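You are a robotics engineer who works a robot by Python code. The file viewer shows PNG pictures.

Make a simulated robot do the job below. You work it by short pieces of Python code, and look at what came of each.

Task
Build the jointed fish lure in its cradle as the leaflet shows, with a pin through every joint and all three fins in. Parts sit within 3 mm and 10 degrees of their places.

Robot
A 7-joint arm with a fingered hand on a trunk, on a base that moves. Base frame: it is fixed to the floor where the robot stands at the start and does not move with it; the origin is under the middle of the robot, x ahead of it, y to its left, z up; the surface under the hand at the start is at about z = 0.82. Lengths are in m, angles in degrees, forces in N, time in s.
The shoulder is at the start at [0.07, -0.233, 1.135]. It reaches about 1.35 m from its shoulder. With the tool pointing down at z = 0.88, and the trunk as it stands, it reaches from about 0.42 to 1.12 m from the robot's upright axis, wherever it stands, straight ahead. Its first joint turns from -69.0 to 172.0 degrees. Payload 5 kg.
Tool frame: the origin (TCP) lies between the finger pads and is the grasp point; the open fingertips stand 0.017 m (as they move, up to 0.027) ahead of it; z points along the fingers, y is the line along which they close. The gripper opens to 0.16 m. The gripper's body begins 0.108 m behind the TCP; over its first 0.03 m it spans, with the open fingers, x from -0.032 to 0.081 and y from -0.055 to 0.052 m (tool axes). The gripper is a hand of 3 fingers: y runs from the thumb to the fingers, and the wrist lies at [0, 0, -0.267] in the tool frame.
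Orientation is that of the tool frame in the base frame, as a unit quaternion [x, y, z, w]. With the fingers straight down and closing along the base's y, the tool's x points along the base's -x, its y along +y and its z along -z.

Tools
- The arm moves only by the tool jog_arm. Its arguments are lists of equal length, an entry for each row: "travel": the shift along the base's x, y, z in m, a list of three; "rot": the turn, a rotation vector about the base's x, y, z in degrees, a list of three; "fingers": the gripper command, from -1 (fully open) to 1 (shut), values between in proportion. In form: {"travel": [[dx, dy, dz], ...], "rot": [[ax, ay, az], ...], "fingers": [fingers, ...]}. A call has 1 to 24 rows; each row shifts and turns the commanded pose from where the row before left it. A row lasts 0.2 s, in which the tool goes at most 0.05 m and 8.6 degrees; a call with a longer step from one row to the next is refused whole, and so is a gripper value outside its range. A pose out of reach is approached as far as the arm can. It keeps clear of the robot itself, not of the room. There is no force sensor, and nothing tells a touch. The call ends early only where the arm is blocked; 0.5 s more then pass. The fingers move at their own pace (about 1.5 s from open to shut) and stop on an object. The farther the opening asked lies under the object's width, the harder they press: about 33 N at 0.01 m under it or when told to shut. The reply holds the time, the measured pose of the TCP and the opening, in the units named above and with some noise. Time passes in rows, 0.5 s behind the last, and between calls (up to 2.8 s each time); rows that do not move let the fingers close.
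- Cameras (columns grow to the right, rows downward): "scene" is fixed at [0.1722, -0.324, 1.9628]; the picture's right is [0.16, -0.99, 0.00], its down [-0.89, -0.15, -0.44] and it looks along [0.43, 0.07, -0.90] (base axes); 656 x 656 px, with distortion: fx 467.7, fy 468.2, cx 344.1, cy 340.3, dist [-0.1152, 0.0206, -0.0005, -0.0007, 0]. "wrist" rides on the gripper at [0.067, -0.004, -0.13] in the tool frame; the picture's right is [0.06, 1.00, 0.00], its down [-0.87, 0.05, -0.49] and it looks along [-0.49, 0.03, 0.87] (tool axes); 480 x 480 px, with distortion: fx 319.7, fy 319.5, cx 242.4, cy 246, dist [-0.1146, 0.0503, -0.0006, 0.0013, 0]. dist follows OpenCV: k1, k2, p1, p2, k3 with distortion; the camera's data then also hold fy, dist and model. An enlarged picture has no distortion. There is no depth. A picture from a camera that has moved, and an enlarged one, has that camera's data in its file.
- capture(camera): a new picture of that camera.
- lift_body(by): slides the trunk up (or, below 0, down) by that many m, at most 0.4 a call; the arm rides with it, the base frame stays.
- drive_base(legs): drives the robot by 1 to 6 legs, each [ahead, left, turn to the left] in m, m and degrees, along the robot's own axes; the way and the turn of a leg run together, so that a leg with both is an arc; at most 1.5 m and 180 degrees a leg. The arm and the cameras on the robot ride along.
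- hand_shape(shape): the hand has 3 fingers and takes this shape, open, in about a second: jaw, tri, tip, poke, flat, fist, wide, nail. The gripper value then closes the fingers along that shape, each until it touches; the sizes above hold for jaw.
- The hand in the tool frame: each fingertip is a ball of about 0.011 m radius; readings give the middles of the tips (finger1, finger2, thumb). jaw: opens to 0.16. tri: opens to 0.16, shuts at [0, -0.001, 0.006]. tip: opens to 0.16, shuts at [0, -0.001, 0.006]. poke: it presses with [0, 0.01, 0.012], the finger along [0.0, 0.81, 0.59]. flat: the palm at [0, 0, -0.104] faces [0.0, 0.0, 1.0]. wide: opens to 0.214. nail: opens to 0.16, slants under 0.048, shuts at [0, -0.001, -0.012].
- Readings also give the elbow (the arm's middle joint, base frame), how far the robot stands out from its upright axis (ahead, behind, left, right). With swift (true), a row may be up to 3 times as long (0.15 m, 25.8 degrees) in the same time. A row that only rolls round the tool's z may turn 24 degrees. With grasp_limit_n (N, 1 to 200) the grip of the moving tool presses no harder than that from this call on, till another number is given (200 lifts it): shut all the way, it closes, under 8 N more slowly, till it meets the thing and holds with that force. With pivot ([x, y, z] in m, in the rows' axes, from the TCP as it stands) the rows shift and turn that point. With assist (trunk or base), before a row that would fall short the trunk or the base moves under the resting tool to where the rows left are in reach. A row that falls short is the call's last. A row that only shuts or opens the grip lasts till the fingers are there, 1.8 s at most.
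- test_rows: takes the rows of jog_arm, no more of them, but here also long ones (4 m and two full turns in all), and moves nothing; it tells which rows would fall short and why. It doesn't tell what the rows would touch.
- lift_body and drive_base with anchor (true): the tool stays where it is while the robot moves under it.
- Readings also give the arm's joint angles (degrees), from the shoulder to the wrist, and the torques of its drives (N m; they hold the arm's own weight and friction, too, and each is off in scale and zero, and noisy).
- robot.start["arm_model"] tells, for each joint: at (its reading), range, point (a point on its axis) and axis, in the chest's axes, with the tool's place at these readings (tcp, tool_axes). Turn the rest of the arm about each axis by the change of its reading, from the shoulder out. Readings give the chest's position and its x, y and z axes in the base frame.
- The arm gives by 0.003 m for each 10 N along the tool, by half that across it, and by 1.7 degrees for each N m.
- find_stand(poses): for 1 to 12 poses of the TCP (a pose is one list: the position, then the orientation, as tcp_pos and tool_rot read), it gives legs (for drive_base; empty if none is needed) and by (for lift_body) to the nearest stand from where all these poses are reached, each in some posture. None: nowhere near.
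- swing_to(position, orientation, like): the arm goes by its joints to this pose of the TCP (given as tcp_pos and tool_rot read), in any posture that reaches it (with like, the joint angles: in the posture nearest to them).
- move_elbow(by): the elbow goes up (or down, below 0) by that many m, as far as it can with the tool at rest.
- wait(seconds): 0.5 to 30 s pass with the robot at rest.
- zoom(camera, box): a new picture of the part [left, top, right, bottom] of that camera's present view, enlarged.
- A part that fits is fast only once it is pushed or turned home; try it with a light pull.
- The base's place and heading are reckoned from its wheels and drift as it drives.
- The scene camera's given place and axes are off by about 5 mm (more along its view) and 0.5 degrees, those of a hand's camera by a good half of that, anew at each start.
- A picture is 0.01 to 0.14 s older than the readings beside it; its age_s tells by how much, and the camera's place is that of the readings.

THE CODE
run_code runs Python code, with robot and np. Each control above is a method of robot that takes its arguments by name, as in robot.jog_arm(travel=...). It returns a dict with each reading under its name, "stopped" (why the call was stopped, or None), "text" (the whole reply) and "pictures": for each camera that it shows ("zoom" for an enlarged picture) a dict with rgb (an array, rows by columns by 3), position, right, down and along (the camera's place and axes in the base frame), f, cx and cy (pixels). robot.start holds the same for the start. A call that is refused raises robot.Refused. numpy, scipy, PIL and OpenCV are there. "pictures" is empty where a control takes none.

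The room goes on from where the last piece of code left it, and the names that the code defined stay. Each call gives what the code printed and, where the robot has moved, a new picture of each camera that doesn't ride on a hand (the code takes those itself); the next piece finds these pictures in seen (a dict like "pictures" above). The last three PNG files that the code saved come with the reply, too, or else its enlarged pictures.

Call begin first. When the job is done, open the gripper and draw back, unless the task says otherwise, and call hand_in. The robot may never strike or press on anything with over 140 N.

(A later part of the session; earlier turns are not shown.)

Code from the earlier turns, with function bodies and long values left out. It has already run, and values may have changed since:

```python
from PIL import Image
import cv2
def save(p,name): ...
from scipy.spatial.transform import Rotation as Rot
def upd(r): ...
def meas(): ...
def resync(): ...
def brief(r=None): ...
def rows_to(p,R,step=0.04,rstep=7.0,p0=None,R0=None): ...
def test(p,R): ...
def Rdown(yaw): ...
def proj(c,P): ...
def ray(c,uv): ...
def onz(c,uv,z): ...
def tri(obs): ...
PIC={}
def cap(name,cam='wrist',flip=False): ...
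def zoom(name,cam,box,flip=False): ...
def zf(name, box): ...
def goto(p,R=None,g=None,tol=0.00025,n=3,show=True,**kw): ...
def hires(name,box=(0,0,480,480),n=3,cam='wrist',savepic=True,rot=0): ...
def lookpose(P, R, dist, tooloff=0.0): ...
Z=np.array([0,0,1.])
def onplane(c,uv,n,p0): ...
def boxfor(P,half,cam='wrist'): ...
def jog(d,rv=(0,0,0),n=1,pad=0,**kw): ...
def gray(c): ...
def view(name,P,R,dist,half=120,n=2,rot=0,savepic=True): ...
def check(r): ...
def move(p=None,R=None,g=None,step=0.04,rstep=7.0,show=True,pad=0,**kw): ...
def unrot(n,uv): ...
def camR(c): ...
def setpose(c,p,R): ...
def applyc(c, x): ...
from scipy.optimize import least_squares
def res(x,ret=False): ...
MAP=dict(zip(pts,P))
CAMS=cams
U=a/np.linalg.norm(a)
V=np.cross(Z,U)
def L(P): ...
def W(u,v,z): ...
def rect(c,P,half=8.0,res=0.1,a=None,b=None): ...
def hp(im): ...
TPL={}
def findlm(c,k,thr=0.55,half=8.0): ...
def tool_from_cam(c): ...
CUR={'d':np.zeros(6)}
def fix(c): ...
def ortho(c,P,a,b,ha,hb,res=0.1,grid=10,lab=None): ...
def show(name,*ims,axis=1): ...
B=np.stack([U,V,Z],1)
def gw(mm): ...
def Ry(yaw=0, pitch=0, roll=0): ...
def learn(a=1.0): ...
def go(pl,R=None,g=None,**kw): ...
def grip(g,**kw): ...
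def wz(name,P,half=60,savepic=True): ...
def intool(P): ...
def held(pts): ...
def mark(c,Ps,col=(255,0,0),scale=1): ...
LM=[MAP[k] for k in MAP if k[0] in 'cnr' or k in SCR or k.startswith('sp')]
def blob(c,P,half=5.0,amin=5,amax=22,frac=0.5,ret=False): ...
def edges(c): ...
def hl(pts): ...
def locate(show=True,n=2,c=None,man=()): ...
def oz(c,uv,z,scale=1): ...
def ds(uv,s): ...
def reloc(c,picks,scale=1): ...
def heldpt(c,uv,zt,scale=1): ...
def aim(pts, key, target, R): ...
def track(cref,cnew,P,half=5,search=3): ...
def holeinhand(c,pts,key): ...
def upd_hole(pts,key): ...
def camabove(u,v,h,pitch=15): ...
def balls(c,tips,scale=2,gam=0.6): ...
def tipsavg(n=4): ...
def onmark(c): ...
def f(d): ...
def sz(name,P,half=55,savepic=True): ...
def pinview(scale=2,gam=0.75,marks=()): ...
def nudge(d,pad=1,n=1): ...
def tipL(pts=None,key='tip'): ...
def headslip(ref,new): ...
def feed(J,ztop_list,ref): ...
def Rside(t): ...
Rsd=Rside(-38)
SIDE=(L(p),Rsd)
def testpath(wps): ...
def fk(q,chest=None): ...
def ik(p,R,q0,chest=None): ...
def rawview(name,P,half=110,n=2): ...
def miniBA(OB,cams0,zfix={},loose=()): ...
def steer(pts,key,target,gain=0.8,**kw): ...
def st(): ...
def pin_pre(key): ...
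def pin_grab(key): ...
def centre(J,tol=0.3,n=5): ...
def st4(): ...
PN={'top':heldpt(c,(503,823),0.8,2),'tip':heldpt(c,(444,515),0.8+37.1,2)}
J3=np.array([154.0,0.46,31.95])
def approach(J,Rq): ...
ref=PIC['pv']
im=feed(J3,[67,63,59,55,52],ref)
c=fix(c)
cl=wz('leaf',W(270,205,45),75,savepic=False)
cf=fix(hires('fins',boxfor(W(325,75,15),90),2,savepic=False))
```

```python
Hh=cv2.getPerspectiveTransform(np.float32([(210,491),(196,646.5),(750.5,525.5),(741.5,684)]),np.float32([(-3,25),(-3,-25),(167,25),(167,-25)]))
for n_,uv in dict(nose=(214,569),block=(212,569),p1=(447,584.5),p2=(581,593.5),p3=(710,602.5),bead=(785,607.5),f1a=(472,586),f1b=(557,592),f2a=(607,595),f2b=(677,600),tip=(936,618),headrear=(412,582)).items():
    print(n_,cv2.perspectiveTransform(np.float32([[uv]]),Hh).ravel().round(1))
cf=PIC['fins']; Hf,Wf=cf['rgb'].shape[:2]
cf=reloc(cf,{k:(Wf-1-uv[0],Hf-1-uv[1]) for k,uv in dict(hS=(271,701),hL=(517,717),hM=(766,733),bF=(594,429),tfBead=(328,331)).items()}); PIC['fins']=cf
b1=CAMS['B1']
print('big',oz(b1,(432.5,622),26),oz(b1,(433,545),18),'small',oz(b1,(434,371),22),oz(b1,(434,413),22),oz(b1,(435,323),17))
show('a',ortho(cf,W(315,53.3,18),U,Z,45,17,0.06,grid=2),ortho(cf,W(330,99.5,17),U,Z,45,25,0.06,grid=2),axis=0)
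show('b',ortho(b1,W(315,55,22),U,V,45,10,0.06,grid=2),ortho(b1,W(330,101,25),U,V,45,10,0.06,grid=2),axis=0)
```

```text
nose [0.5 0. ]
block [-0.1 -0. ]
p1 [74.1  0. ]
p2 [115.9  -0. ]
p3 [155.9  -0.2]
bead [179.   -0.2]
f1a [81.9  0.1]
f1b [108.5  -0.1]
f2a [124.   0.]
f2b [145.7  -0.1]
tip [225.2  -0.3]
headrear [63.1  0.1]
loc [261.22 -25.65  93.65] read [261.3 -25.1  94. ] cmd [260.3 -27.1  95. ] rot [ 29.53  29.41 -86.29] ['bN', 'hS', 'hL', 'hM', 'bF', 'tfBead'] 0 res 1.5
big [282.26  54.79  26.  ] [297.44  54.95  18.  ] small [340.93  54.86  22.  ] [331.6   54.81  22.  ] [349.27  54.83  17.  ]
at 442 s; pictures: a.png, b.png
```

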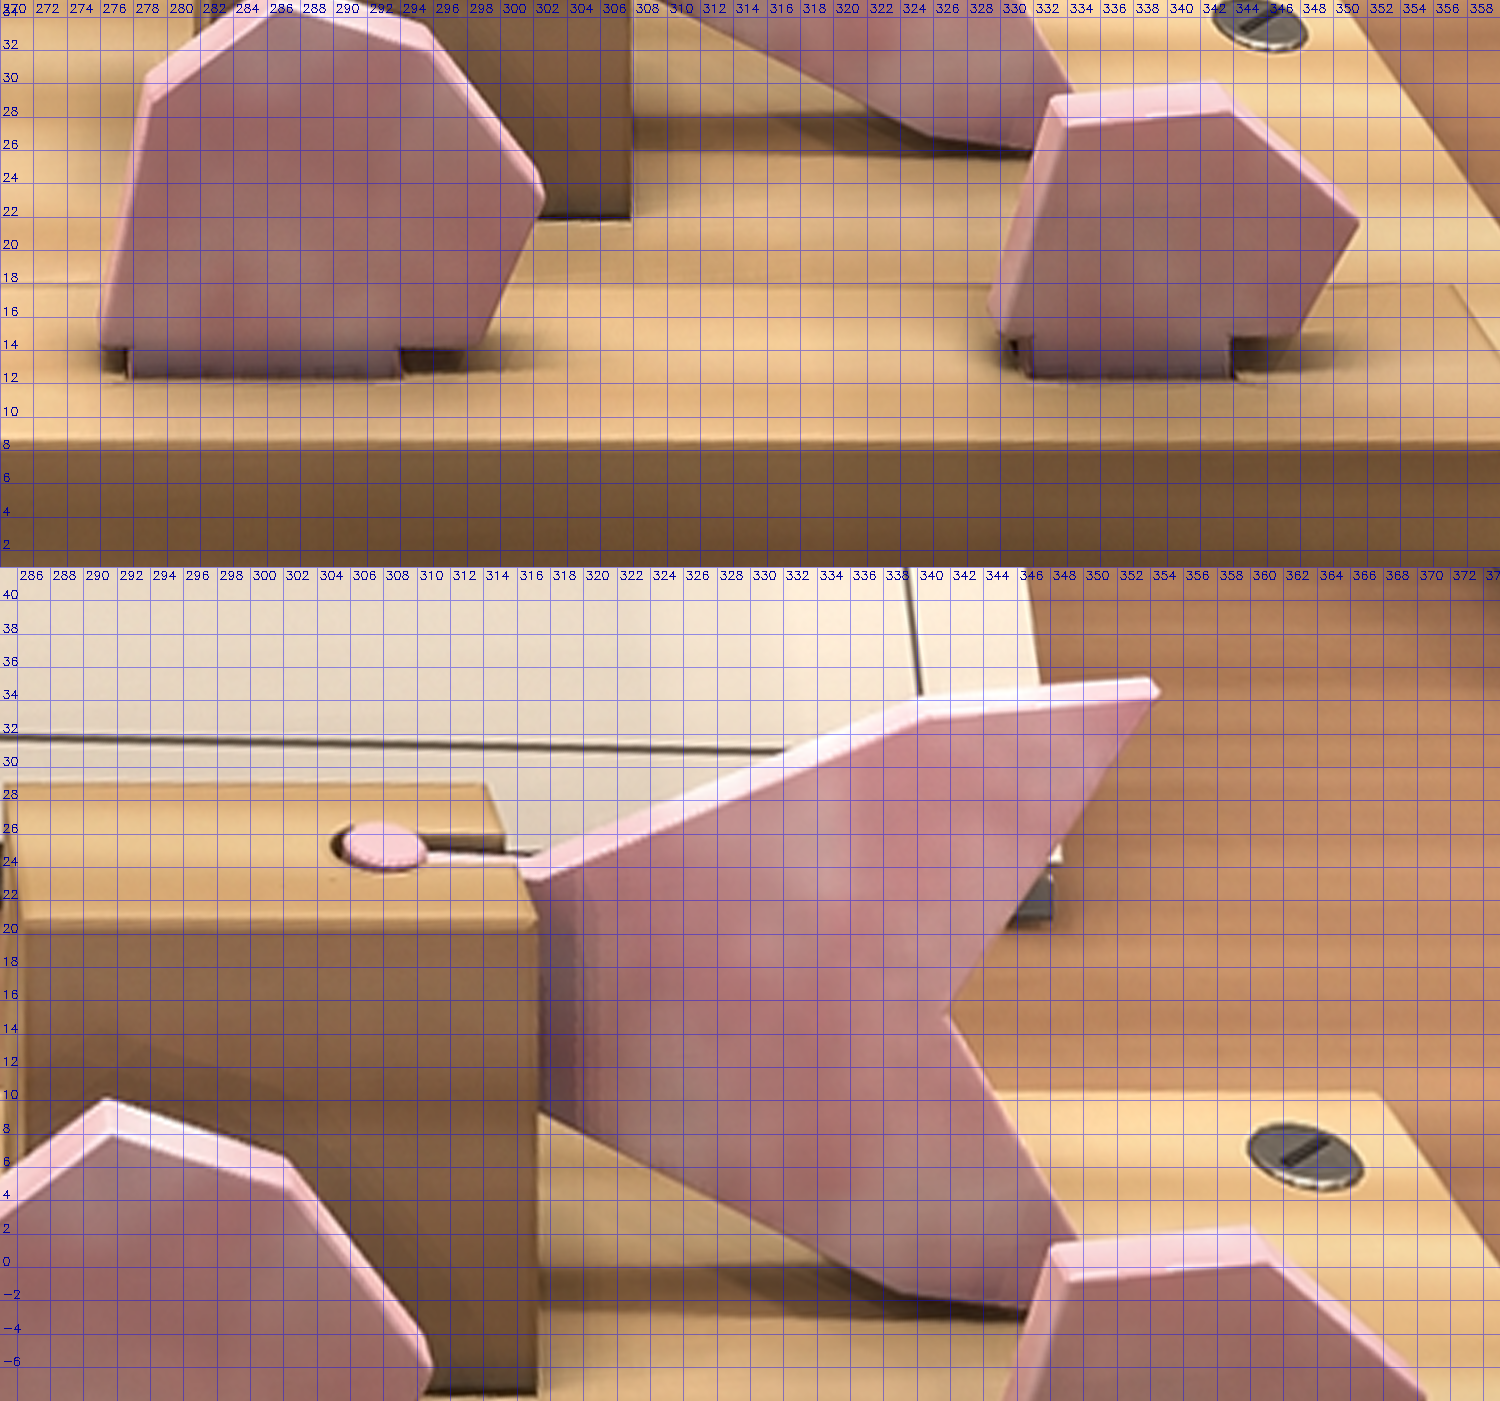

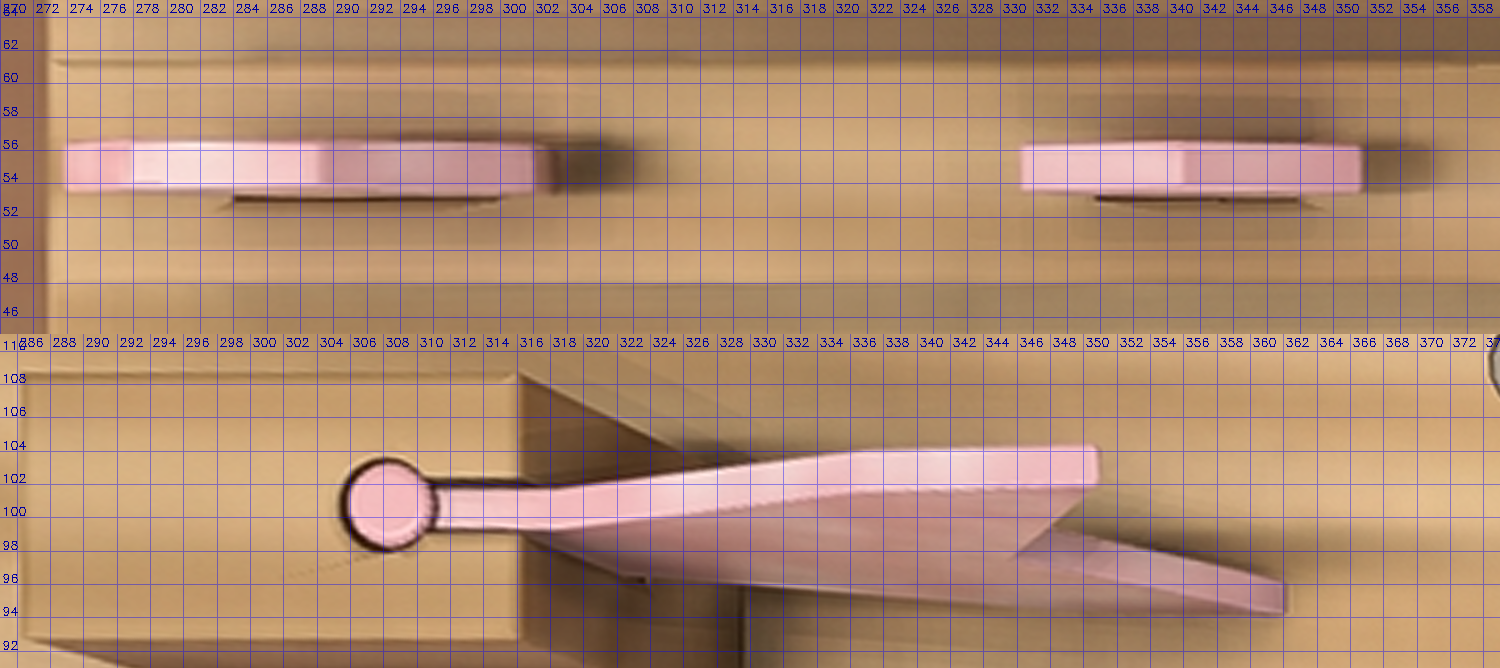

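```python
TF={'bead':(308.1,100.85,24.5),'neckT':(317.5,100.8,23.3),'knee':(340.7,100.8,33.0),'tipU':(354.5,100.8,34.4),'notch':(341.6,100.8,15.1),'kneeL':(338.9,100.8,-1.5),'tipL':(352.4,100.8,-3.6),'neckB':(317.3,100.8,9.2)}
PINCH=np.array([7.6,-0.5,5.7])
def pinch_tcp(P,R): return np.array(P,float)-R.apply(PINCH)@B
BL={'hS','hL','hM'}
go((300,10,140),Ry(-90)); grip(gw(14)); go((300,50,140),Ry(20)); RT=Ry(136)
go(pinch_tcp((341.3,100.8,26.5),RT)+[0,0,70],RT); locate(); learn()
go(pinch_tcp((341.3,100.8,26.5),RT)+[0,0,28],RT,step=0.01); locate(); learn()
show('b',mark(CUR['full'],[W(*v) for v in TF.values()]+[MAP[k] for k in ('hS','hL','hM','bN','bF')]))
```

```text
w 0.0134 [[14.5, 17.0, 6.5], [-13.9, 16.8, 5.7], [0.1, -19.3, 5.1]]
loc [348.19  96.54 103.64] read [346.8  95.9 103.8] cmd [344.9  93.8 103. ] rot [ -0.29   0.7  135.96] ['bN', 'bF', 'hS'] 0 res 1.0
loc [347.89  95.66  58.19] read [347.8  93.9  58. ] cmd [343.8  93.2  59.6] rot [  0.09  -0.3  135.85] ['bN', 'hS'] 0 res 1.0
at 457 s; pictures: scene, b.png
```

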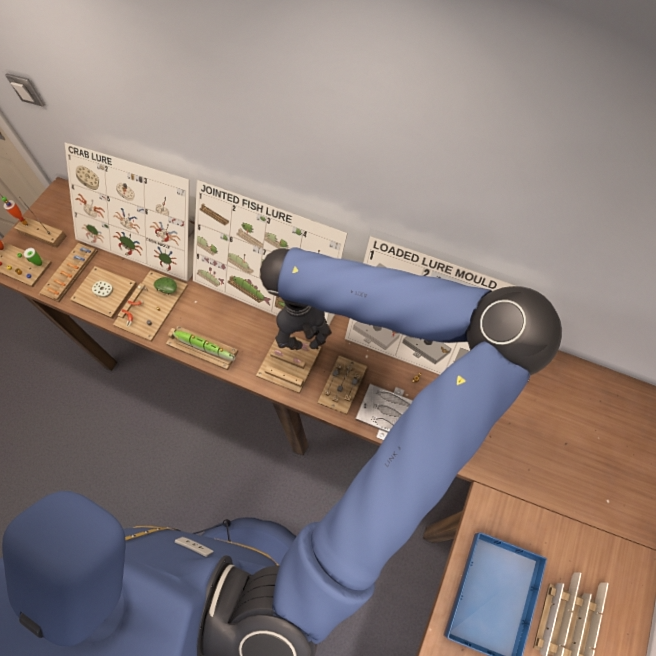

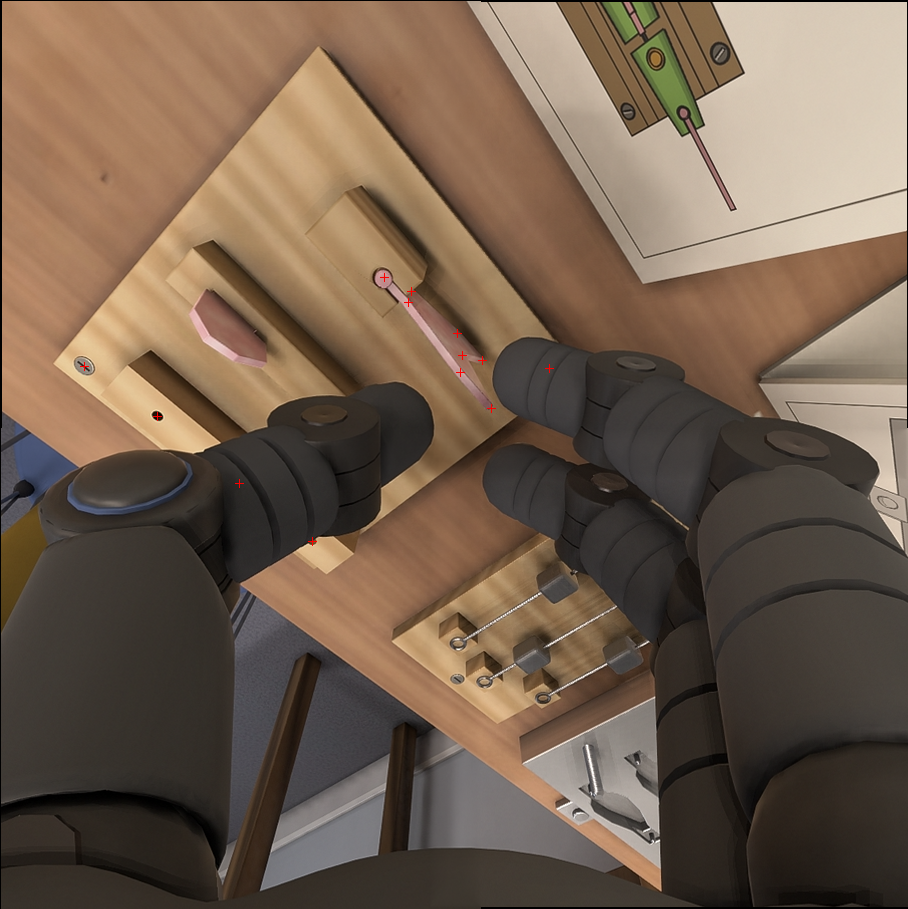

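```python
cF=reloc(CUR['full'],dict(kHF=(320,47),tfBead=(382.5,278),sp1=(104,177),kHN=(55,361)))
def addtpl(k,c): TPL[k]=hp(rect(c,MAP[k],8))[42:-42,42:-42].astype(np.float32)
MAP['yS']=W(*oz(cF,(457,679),-3.4)); print(L(MAP['yS']))
for k in ('kHF','sp1','yS'): addtpl(k,cF)
learn(); T0=pinch_tcp((341.3,100.8,26.5),RT)
go(T0+[0,0,16],RT,step=0.006); locate(); learn(0.7)
go(T0+[0,0,6],RT,step=0.004); locate(); learn(0.7)
go(T0,RT,step=0.003); locate(); print('pinch at',L(CUR['p']+CUR['R'].apply(PINCH/1e3)))
c=wz('tfpre',W(330,100,22),75,savepic=False); show('b',mark(c,[W(*v) for v in TF.values()],scale=2))
```

```text
loc [348.02  96.4   59.15] read [347.8  93.9  58. ] cmd [343.8  93.2  59.6] rot [  0.06  -0.3  135.83] ['bN', 'hS', 'tfBead', 'sp1'] 0 res 1.5
[470.89 -13.4   -3.4 ]
loc [347.19  95.89  48.25] read [347.3  94.7  47.3] cmd [342.9  92.6  48.7] rot [  0.    -0.21 136.36] ['bN', 'kHF', 'sp1', 'yS', 'hS', 'hM'] 0 res 1.3
loc [347.2   95.53  38.33] read [346.6  93.6  39.8] cmd [342.8  92.6  38.6] rot [ -0.21   0.2  136.05] ['bN', 'kHF', 'sp1', 'yS', 'hS', 'hM'] 0 res 1.6
loc [346.59  96.18  32.02] read [346.6  96.   30.6] cmd [342.8  92.9  32.5] rot [ -0.27   0.16 136.1 ] ['bN', 'kHF', 'sp1', 'yS', 'hM'] 0 res 0.9
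pinch at [340.7849 101.0731  26.2911]
at 460 s; pictures: scene, b.png
```

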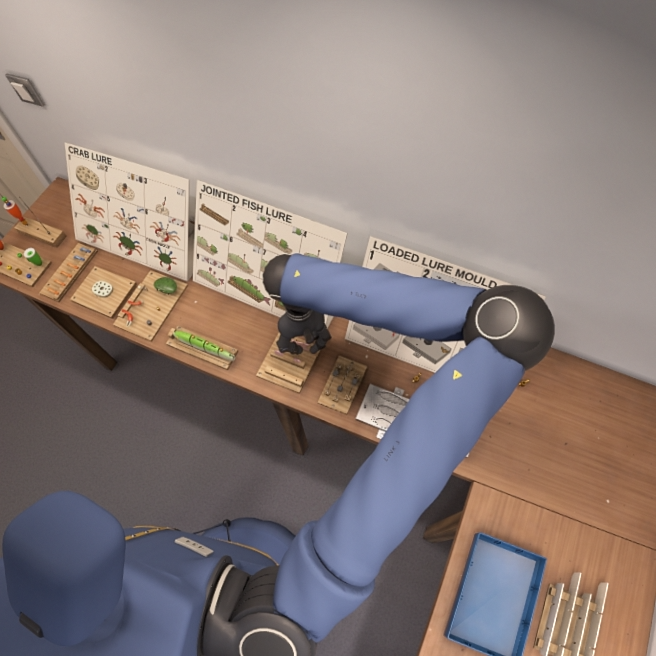

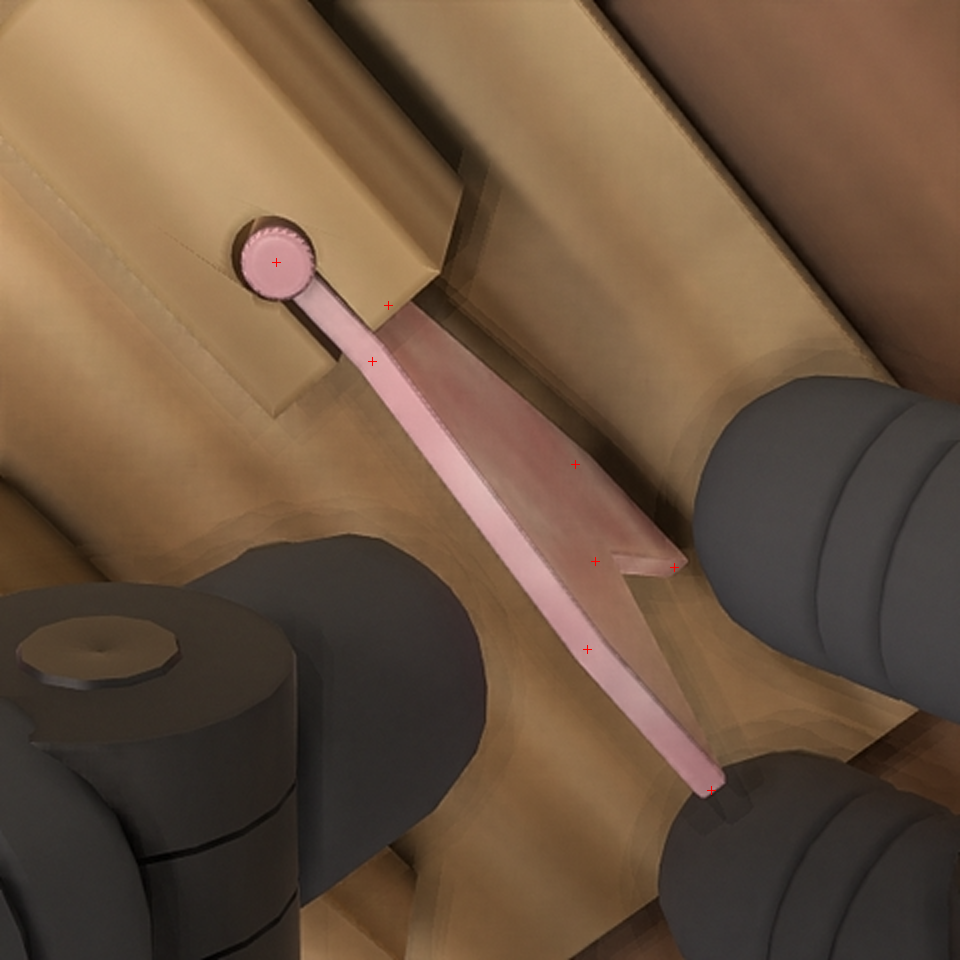

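```python
FBOX=[160,70,320,230]
def finview(name='fv'):
    c=fix(robot.zoom(camera='wrist',box=FBOX)['pictures']['zoom']); PIC[name]=c; return c
TFh={k:intool(W(*v)) for k,v in TF.items()}
grip(1.0,grasp_limit_n=7); locate(); c=finview(); show('b',mark(c,held(TFh).values(),scale=2))
```

```text
w 0.0001 [[15.2, 6.7, 5.9], [-14.8, 6.3, 5.0], [-0.2, -6.8, 3.6]]
loc [346.74  95.99  31.97] read [346.6  95.9  30.5] cmd [342.8  92.9  32.5] rot [ -0.2    0.08 136.06] ['bN', 'kHF', 'sp1', 'yS', 'hS', 'hM'] 0 res 1.5
at 462 s; pictures: scene, b.png
```

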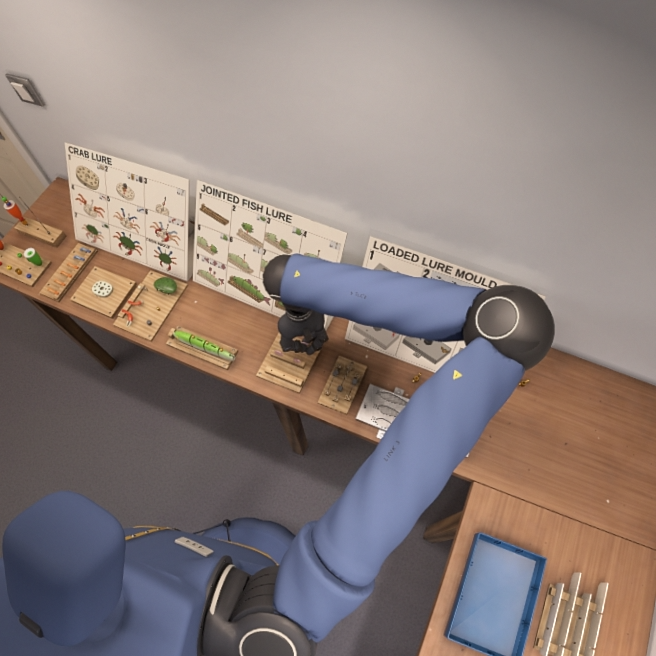

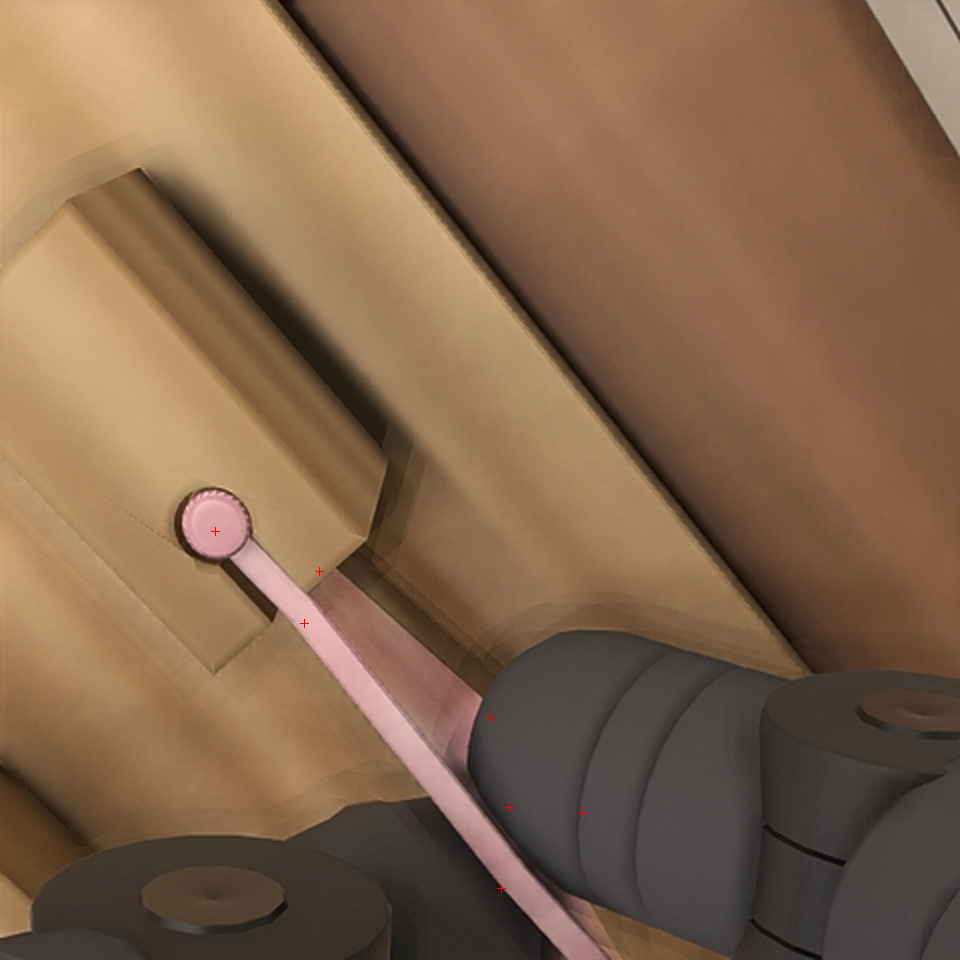

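```python
FBOX=[160,100,320,260]
c0=finview('f0'); a=c0['rgb']
nudge([0,0,4],n=4); locate(); c1=finview('f1'); b=c1['rgb']
show('b',cv2.resize(a,None,fx=1.5,fy=1.5),cv2.resize(b,None,fx=1.5,fy=1.5))
```

```text
loc [347.15  95.75  36.83] read [346.7  93.6  35.4] cmd [342.8  92.9  36.5] rot [ -0.14   0.08 136.05] ['bN', 'kHF', 'sp1', 'yS', 'hS'] 0 res 1.3
at 463 s; pictures: scene, b.png
```

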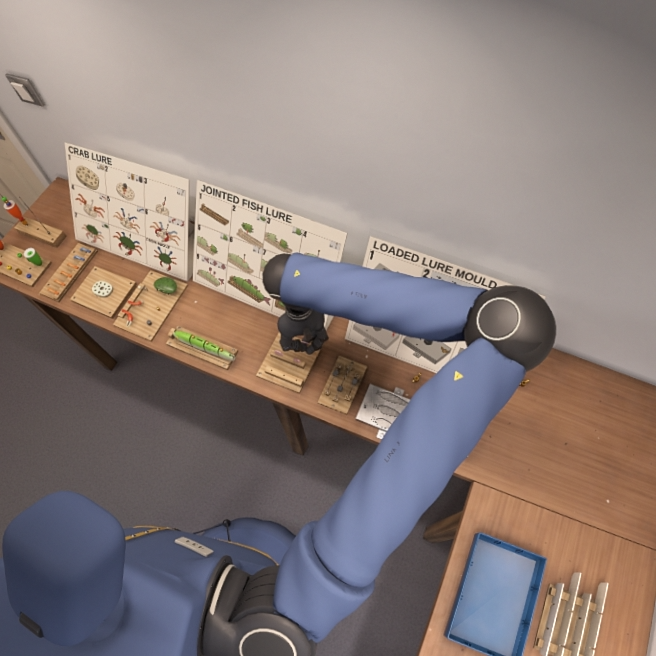

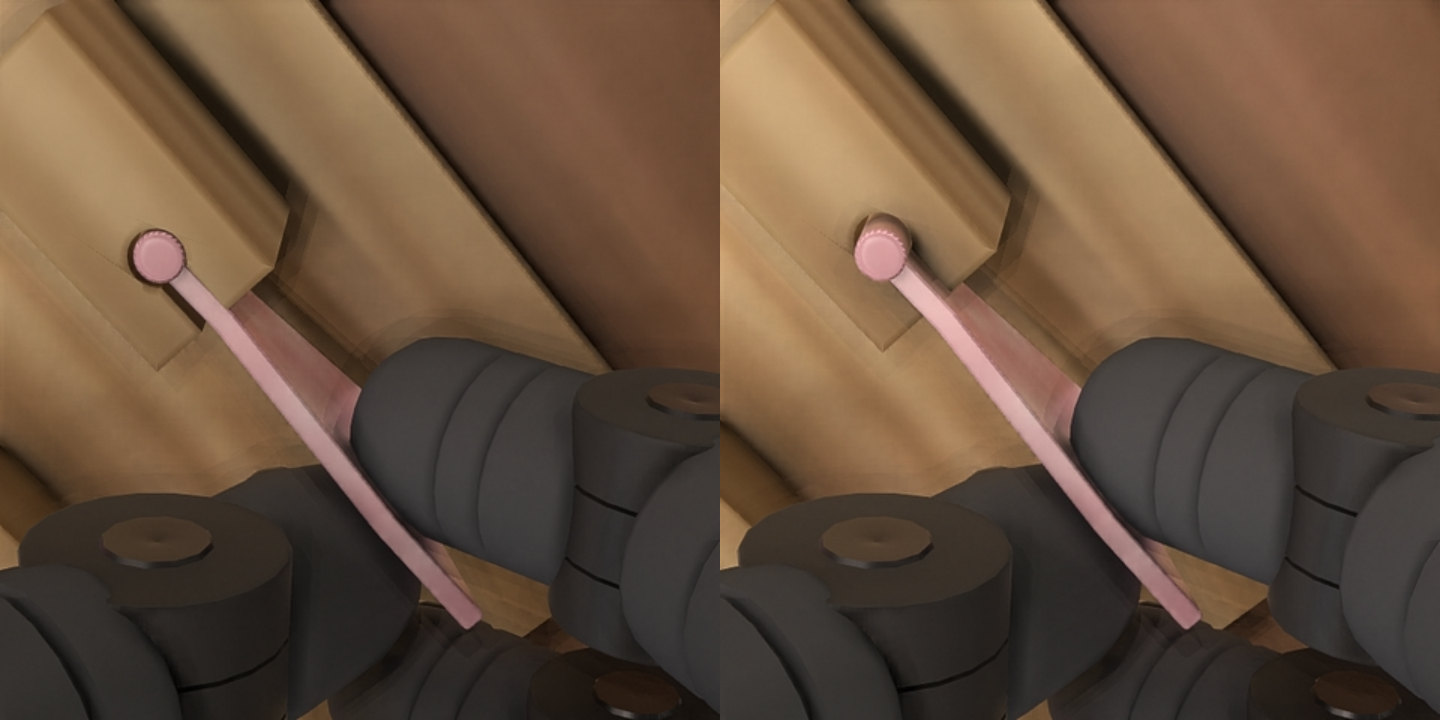

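```python
nudge([-0.3,0.2,8],n=6); locate(show=False); c1=finview('f1')
nudge([0,0,10],n=8); nudge([0,0,12],n=4); r=upd(robot.wait(seconds=1.5)); locate(); c2=finview('f2')
show('b',cv2.resize(c1['rgb'],None,fx=1,fy=1),cv2.resize(c2['rgb'],None,fx=2.5,fy=2.5,interpolation=cv2.INTER_CUBIC))
```

```text
loc [346.8   95.74  66.05] read [344.9  94.7  64.5] cmd [342.5  93.1  66.5] rot [ -0.12   0.08 136.04] ['bN', 'kHF', 'sp1', 'yS', 'hS'] 0 res 1.2
at 469 s; pictures: scene, b.png
```

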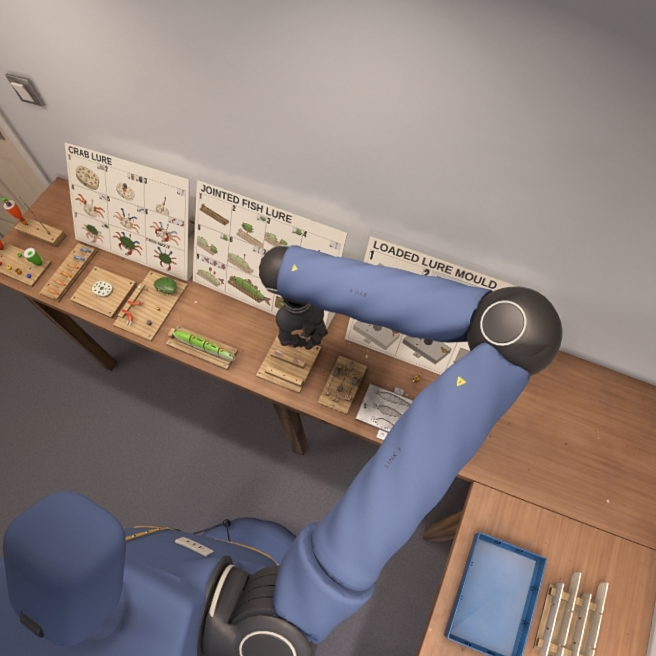

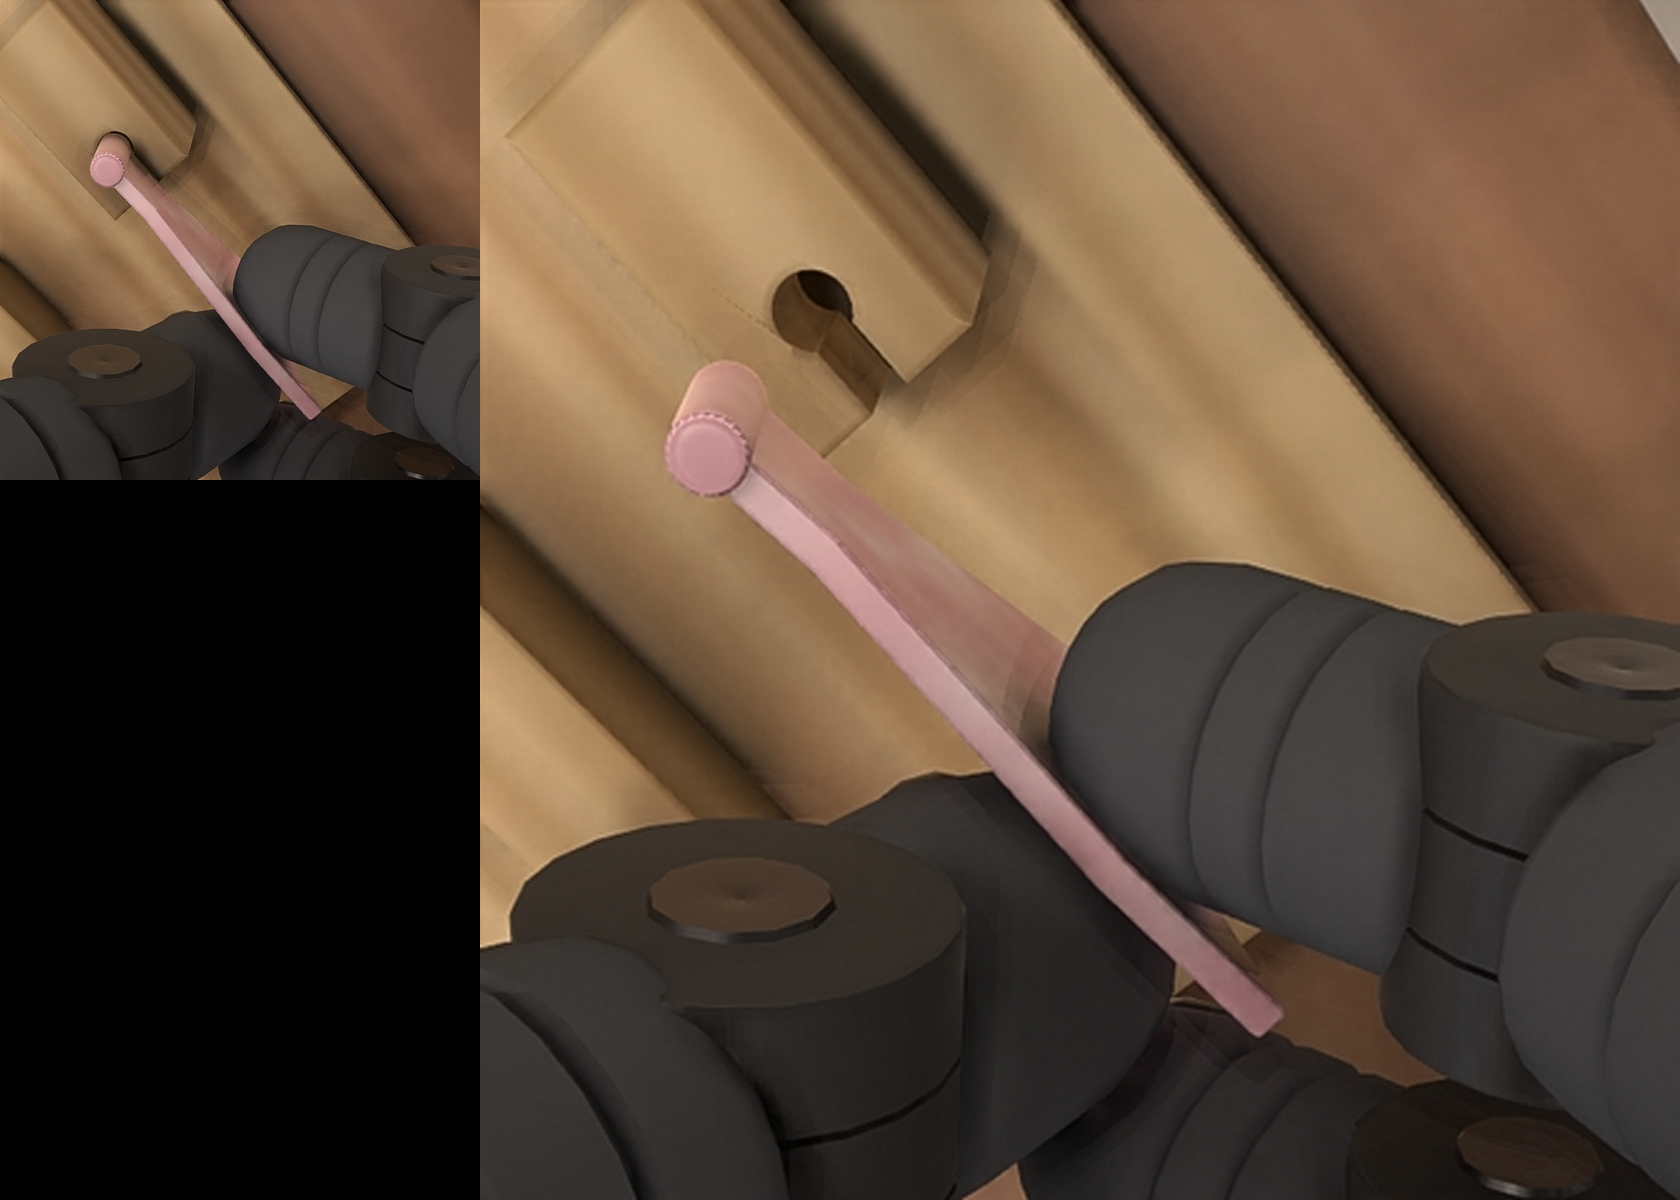

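```python
learn()
go(L(CUR['p'])+[0,0,25],RT,step=0.01); go((240,-3,85),RT,step=0.02); r=upd(robot.wait(seconds=1)); locate(); learn()
c2=finview('f2'); cs=sz('s',CUR['p']+CUR['R'].apply([0.015,-0.01,0.015]),22,savepic=False)
show('a',mark(CUR['full'],LM)); show('b',cv2.resize(c2['rgb'],None,fx=2,fy=2,interpolation=cv2.INTER_CUBIC),cs['rgb'])
```

```text
loc [239.73  -1.93  84.09] read [238.3  -3.8  83.2] cmd [235.7  -5.7  85.5] rot [  0.18   0.55 136.11] ['sTF', 'sTN', 'bF', 'kHF', 'sp1'] 5 res 2.8
at 473 s; pictures: scene, a.png, b.png
```

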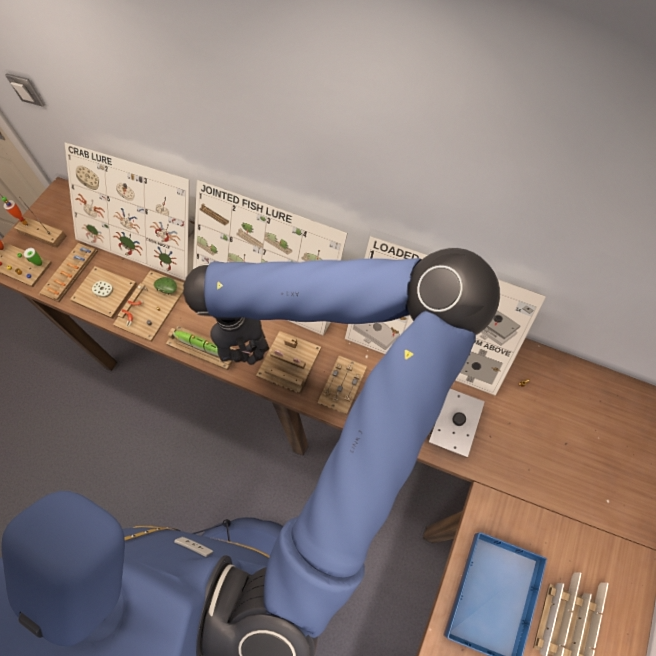

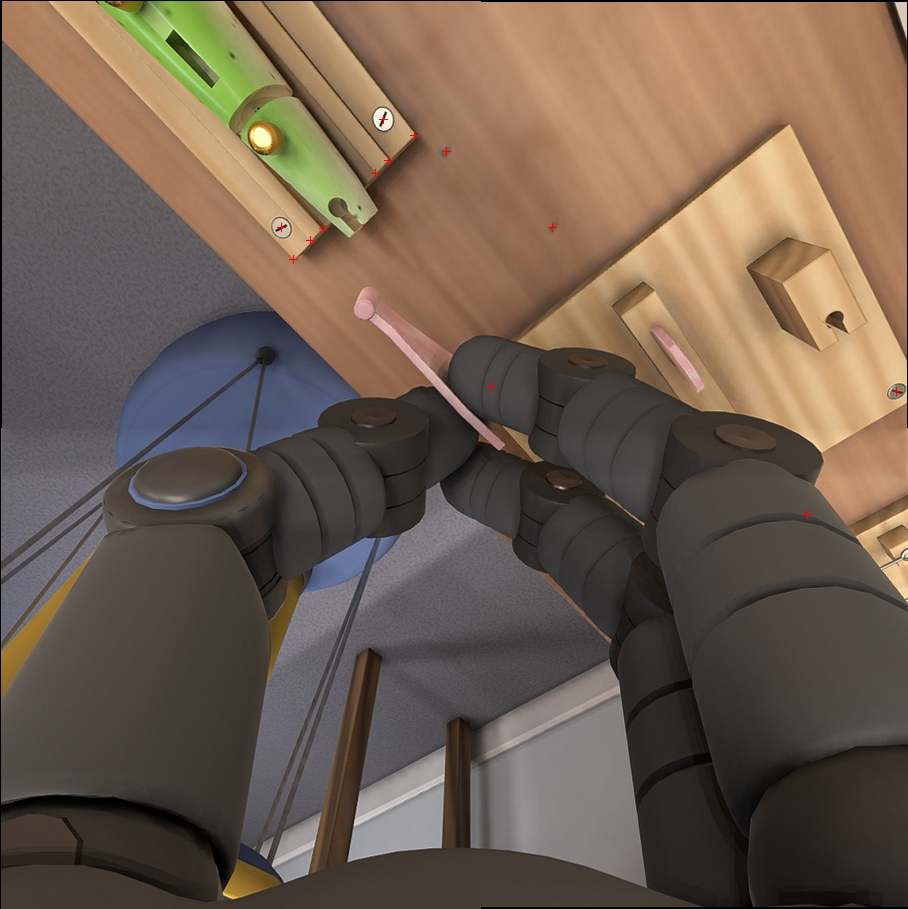

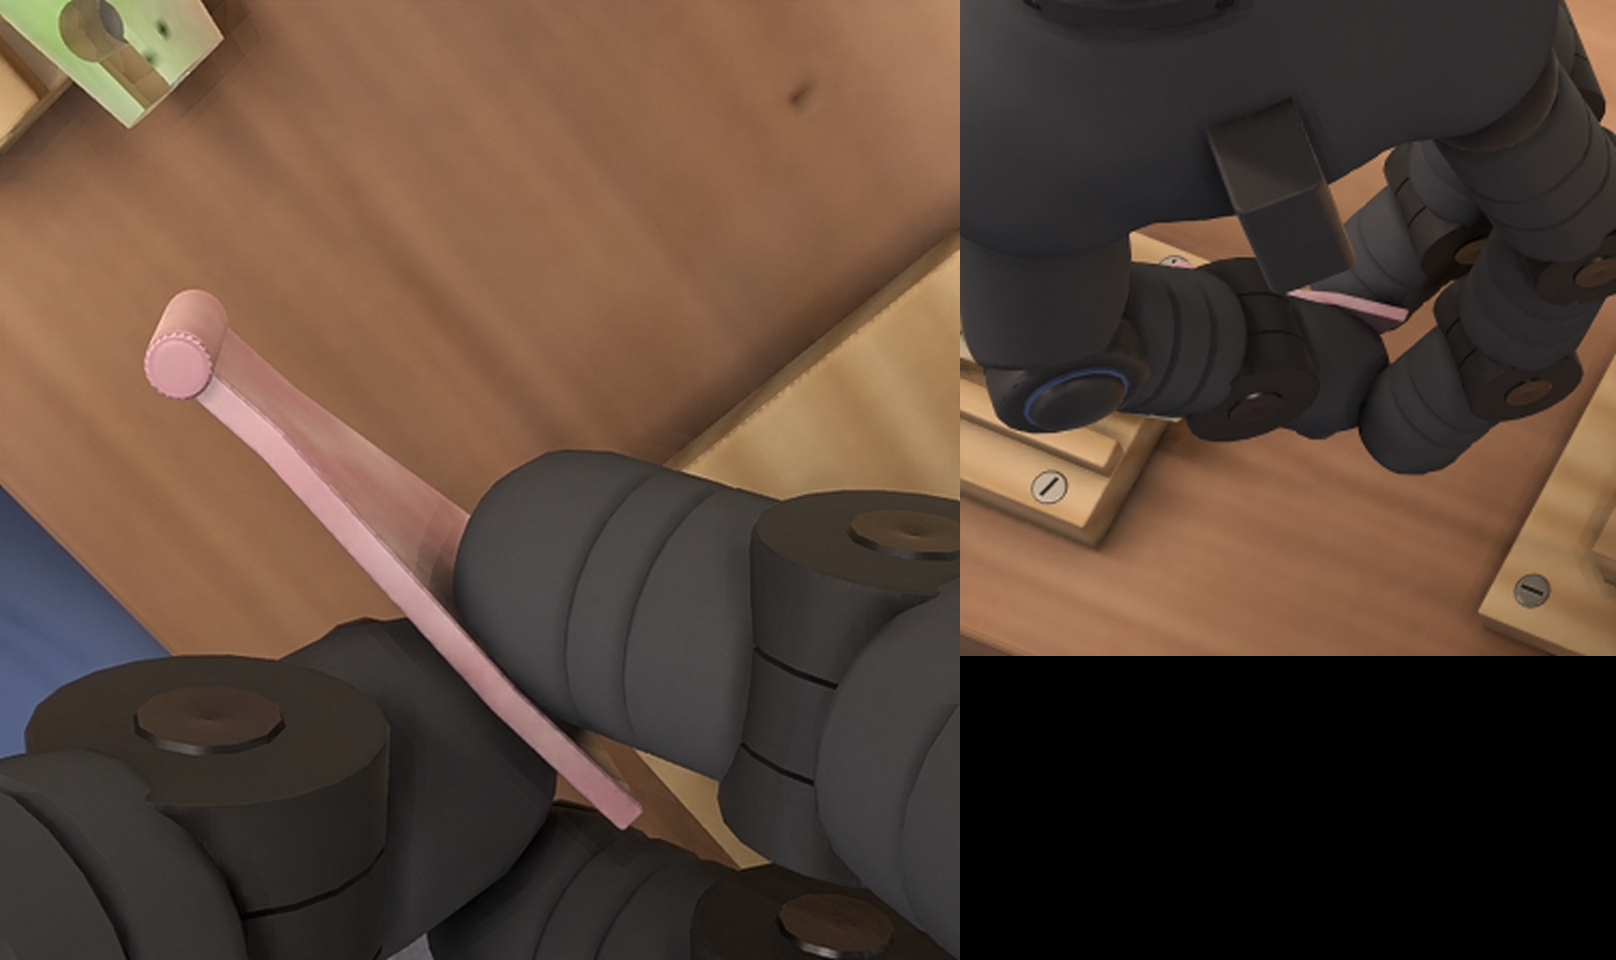

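```python
def fitrigid(model,obs,center,extra=None,sig=(1.0,1.0,0.6),rs=5.0):
    """model: tool-frame points (mm) as a first guess; obs: (cam,key,uv,sigma px). returns moved points"""
    def pts(x):
        m=dict(model); 
        if extra: m.update(extra(x[6:]))
        R=Rot.from_rotvec(x[3:6],degrees=True); return {k:center+R.apply(np.array(v)-center)+x[:3] for k,v in m.items()},R
    def f(x):
        m,_=pts(x); out=[x[:3]/np.array(sig),x[3:6]/rs,x[6:]]
        for c,k,uv,s in obs: out.append((proj(c,CUR['p']+CUR['R'].apply(m[k]/1e3))[0]-uv)/s)
        return np.concatenate(out)
    s=least_squares(f,np.zeros(7 if extra else 6)); print('x',s.x.round(2),'res',s.fun[len(s.x):].round(1)); return pts(s.x)
# tool-frame model from the pre-grasp pose
Rt0=Rot.align_vectors(np.array([TFh[k]-TFh['bead'] for k in TF]),np.array([np.array(TF[k])-TF['bead'] for k in TF]))[0]
def tf2tool(v): return TFh['bead']+Rt0.apply(np.array(v,float)-TF['bead'])
bax=np.array([-np.sin(np.radians(3.0)),0,-np.cos(np.radians(3.0))])
mod=dict(TFh); mod['neckBf']=tf2tool((317.3,102.0,9.2))
ex=lambda e:{'beadB':tf2tool(np.array(TF['bead'])+bax*(16.3+0.7*e[0]))}
obs=[(c2,'bead',ds((178.5,366),2),0.5),(c2,'beadB',ds((196,321.5),2),0.8),(c2,'neckT',ds((271,443),2),1.5),(c2,'knee',ds((507,704),2),2),(c2,'tipU',ds((633,821),2),0.8),(c2,'neckBf',ds((296,390),2),2.5),(cs,'tipU',(447,314),2.0)]
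HF,dR=fitrigid(mod,obs,PINCH,ex); print({k:v.round(2) for k,v in HF.items()})
def frame(zdir,xdir):
    z=np.array(zdir,float); z/=np.linalg.norm(z); x=np.array(xdir,float); x-=z*(x@z); x/=np.linalg.norm(x); return Rot.from_matrix(np.stack([x,np.cross(z,x),z],1))
Ff=frame(HF['bead']-HF['beadB'],HF['tipU']-HF['bead']); RTF=Rot.from_matrix(B)*Ff.inv(); print('tool turn needed',((RTF*RT.inv()).as_rotvec(degrees=True)@B).round(2))
ck=wz('k',W(177,0.5,25),45,savepic=False); show('a',ortho(ck,W(177,0.5,25.1),U,V,12,10,0.03,grid=1))
show('b',mark(c2,held(HF).values(),scale=2))
```

```text
x [ 1.05 -0.22 -0.73  1.8  -3.45 -5.33 -0.86] res [ 0.  -0.  -0.4 -0.9  2.   2.8 -1.2 -1.8 -0.3 -0.4  0.5  1.6 -0.1  0.2]
{'bead': array([ 29.7 , -25.68,   7.27]), 'neckT': array([ 23.46, -18.62,   8.31]), 'knee': array([ 8.88, -0.77, -1.74]), 'tipU': array([-0.05,  9.72, -3.35]), 'notch': array([ 7.27, -0.6 , 16.11]), 'kneeL': array([ 8.08, -3.11, 32.72]), 'tipL': array([-0.85,  7.06, 34.6 ]), 'neckB': array([ 22.79, -19.17,  22.39]), 'neckBf': array([ 23.69, -18.39,  22.46]), 'beadB': array([ 29.34, -26.74,  22.93])}
tool turn needed [ 3.63 -1.92 -5.07]
at 473 s; pictures: a.png, b.png
```

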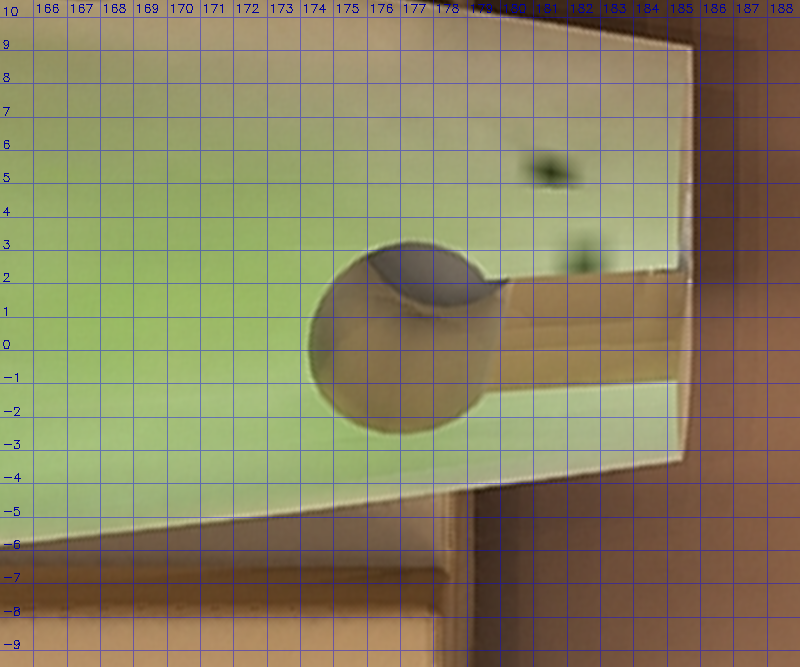

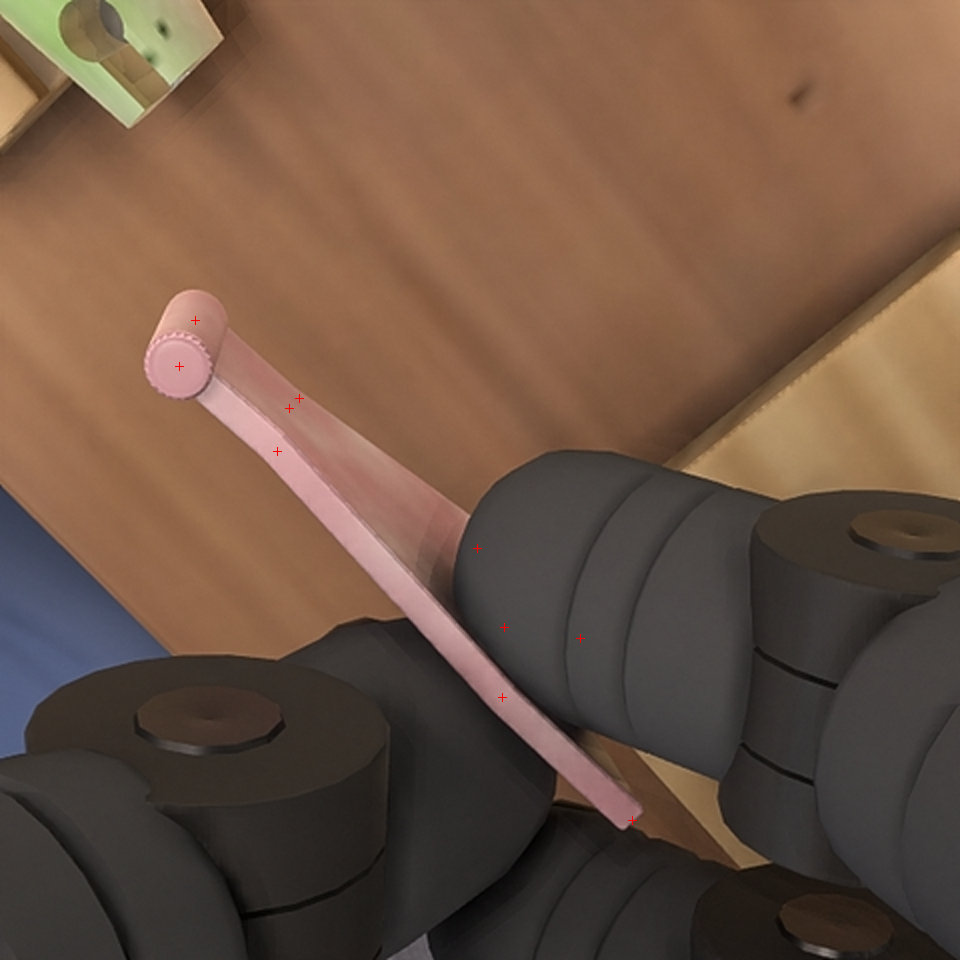

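```python
K=np.array([177.1,0.4,25.1]); BL=set()
def tipL(pts=None,key='tip'): return L(held(pts or PN)[key])
go(aim(HF,'beadB',K+[0,0,18],RTF),RTF,step=0.008,rstep=2); locate(); learn(0.8); hl({k:HF[k] for k in ('bead','beadB','tipU')})
go(aim(HF,'beadB',K+[0,0,8],RTF),RTF,step=0.004); locate(); learn(0.6)
go(aim(HF,'beadB',K+[0,0,3],RTF),RTF,step=0.003); locate(); hl({k:HF[k] for k in ('bead','beadB','tipU')})
c2=finview('f2'); c3=wz('k',held(HF)['beadB'],30,savepic=False)
show('b',mark(c2,held(HF).values(),scale=1.5),mark(c3,list(held(HF).values())+[W(*K)],scale=1.5))
```

```text
loc [215.38  -7.3   68.05] read [214.6  -9.3  69.1] cmd [211.6  -9.4  68.5] rot [ -0.4   -5.5  130.51] ['sTF', 'sTN', 'kHF', 'sp1'] 7 res 2.7
{'bead': array([176.84,  -0.93,  59.76]), 'beadB': array([176.85,  -0.84,  44.06]), 'tipU': array([222.66,  -1.26,  72.1 ])}
loc [216.83  -5.23  57.62] read [216.3  -7.   56.9] cmd [211.9  -8.2  57.7] rot [ -0.41  -5.36 131.1 ] ['sTF', 'sTN', 'kHF', 'sp1'] 7 res 2.8
loc [215.74  -5.38  51.97] read [213.9  -7.1  50. ] cmd [211.2  -8.4  52.4] rot [ -0.39  -5.26 130.56] ['sTF', 'sTN', 'kHF', 'sp1'] 6 res 2.6
{'bead': array([177.19,   0.95,  43.72]), 'beadB': array([177.17,   0.99,  28.02]), 'tipU': array([223.02,   0.68,  55.99])}
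at 476 s; pictures: scene, b.png
```

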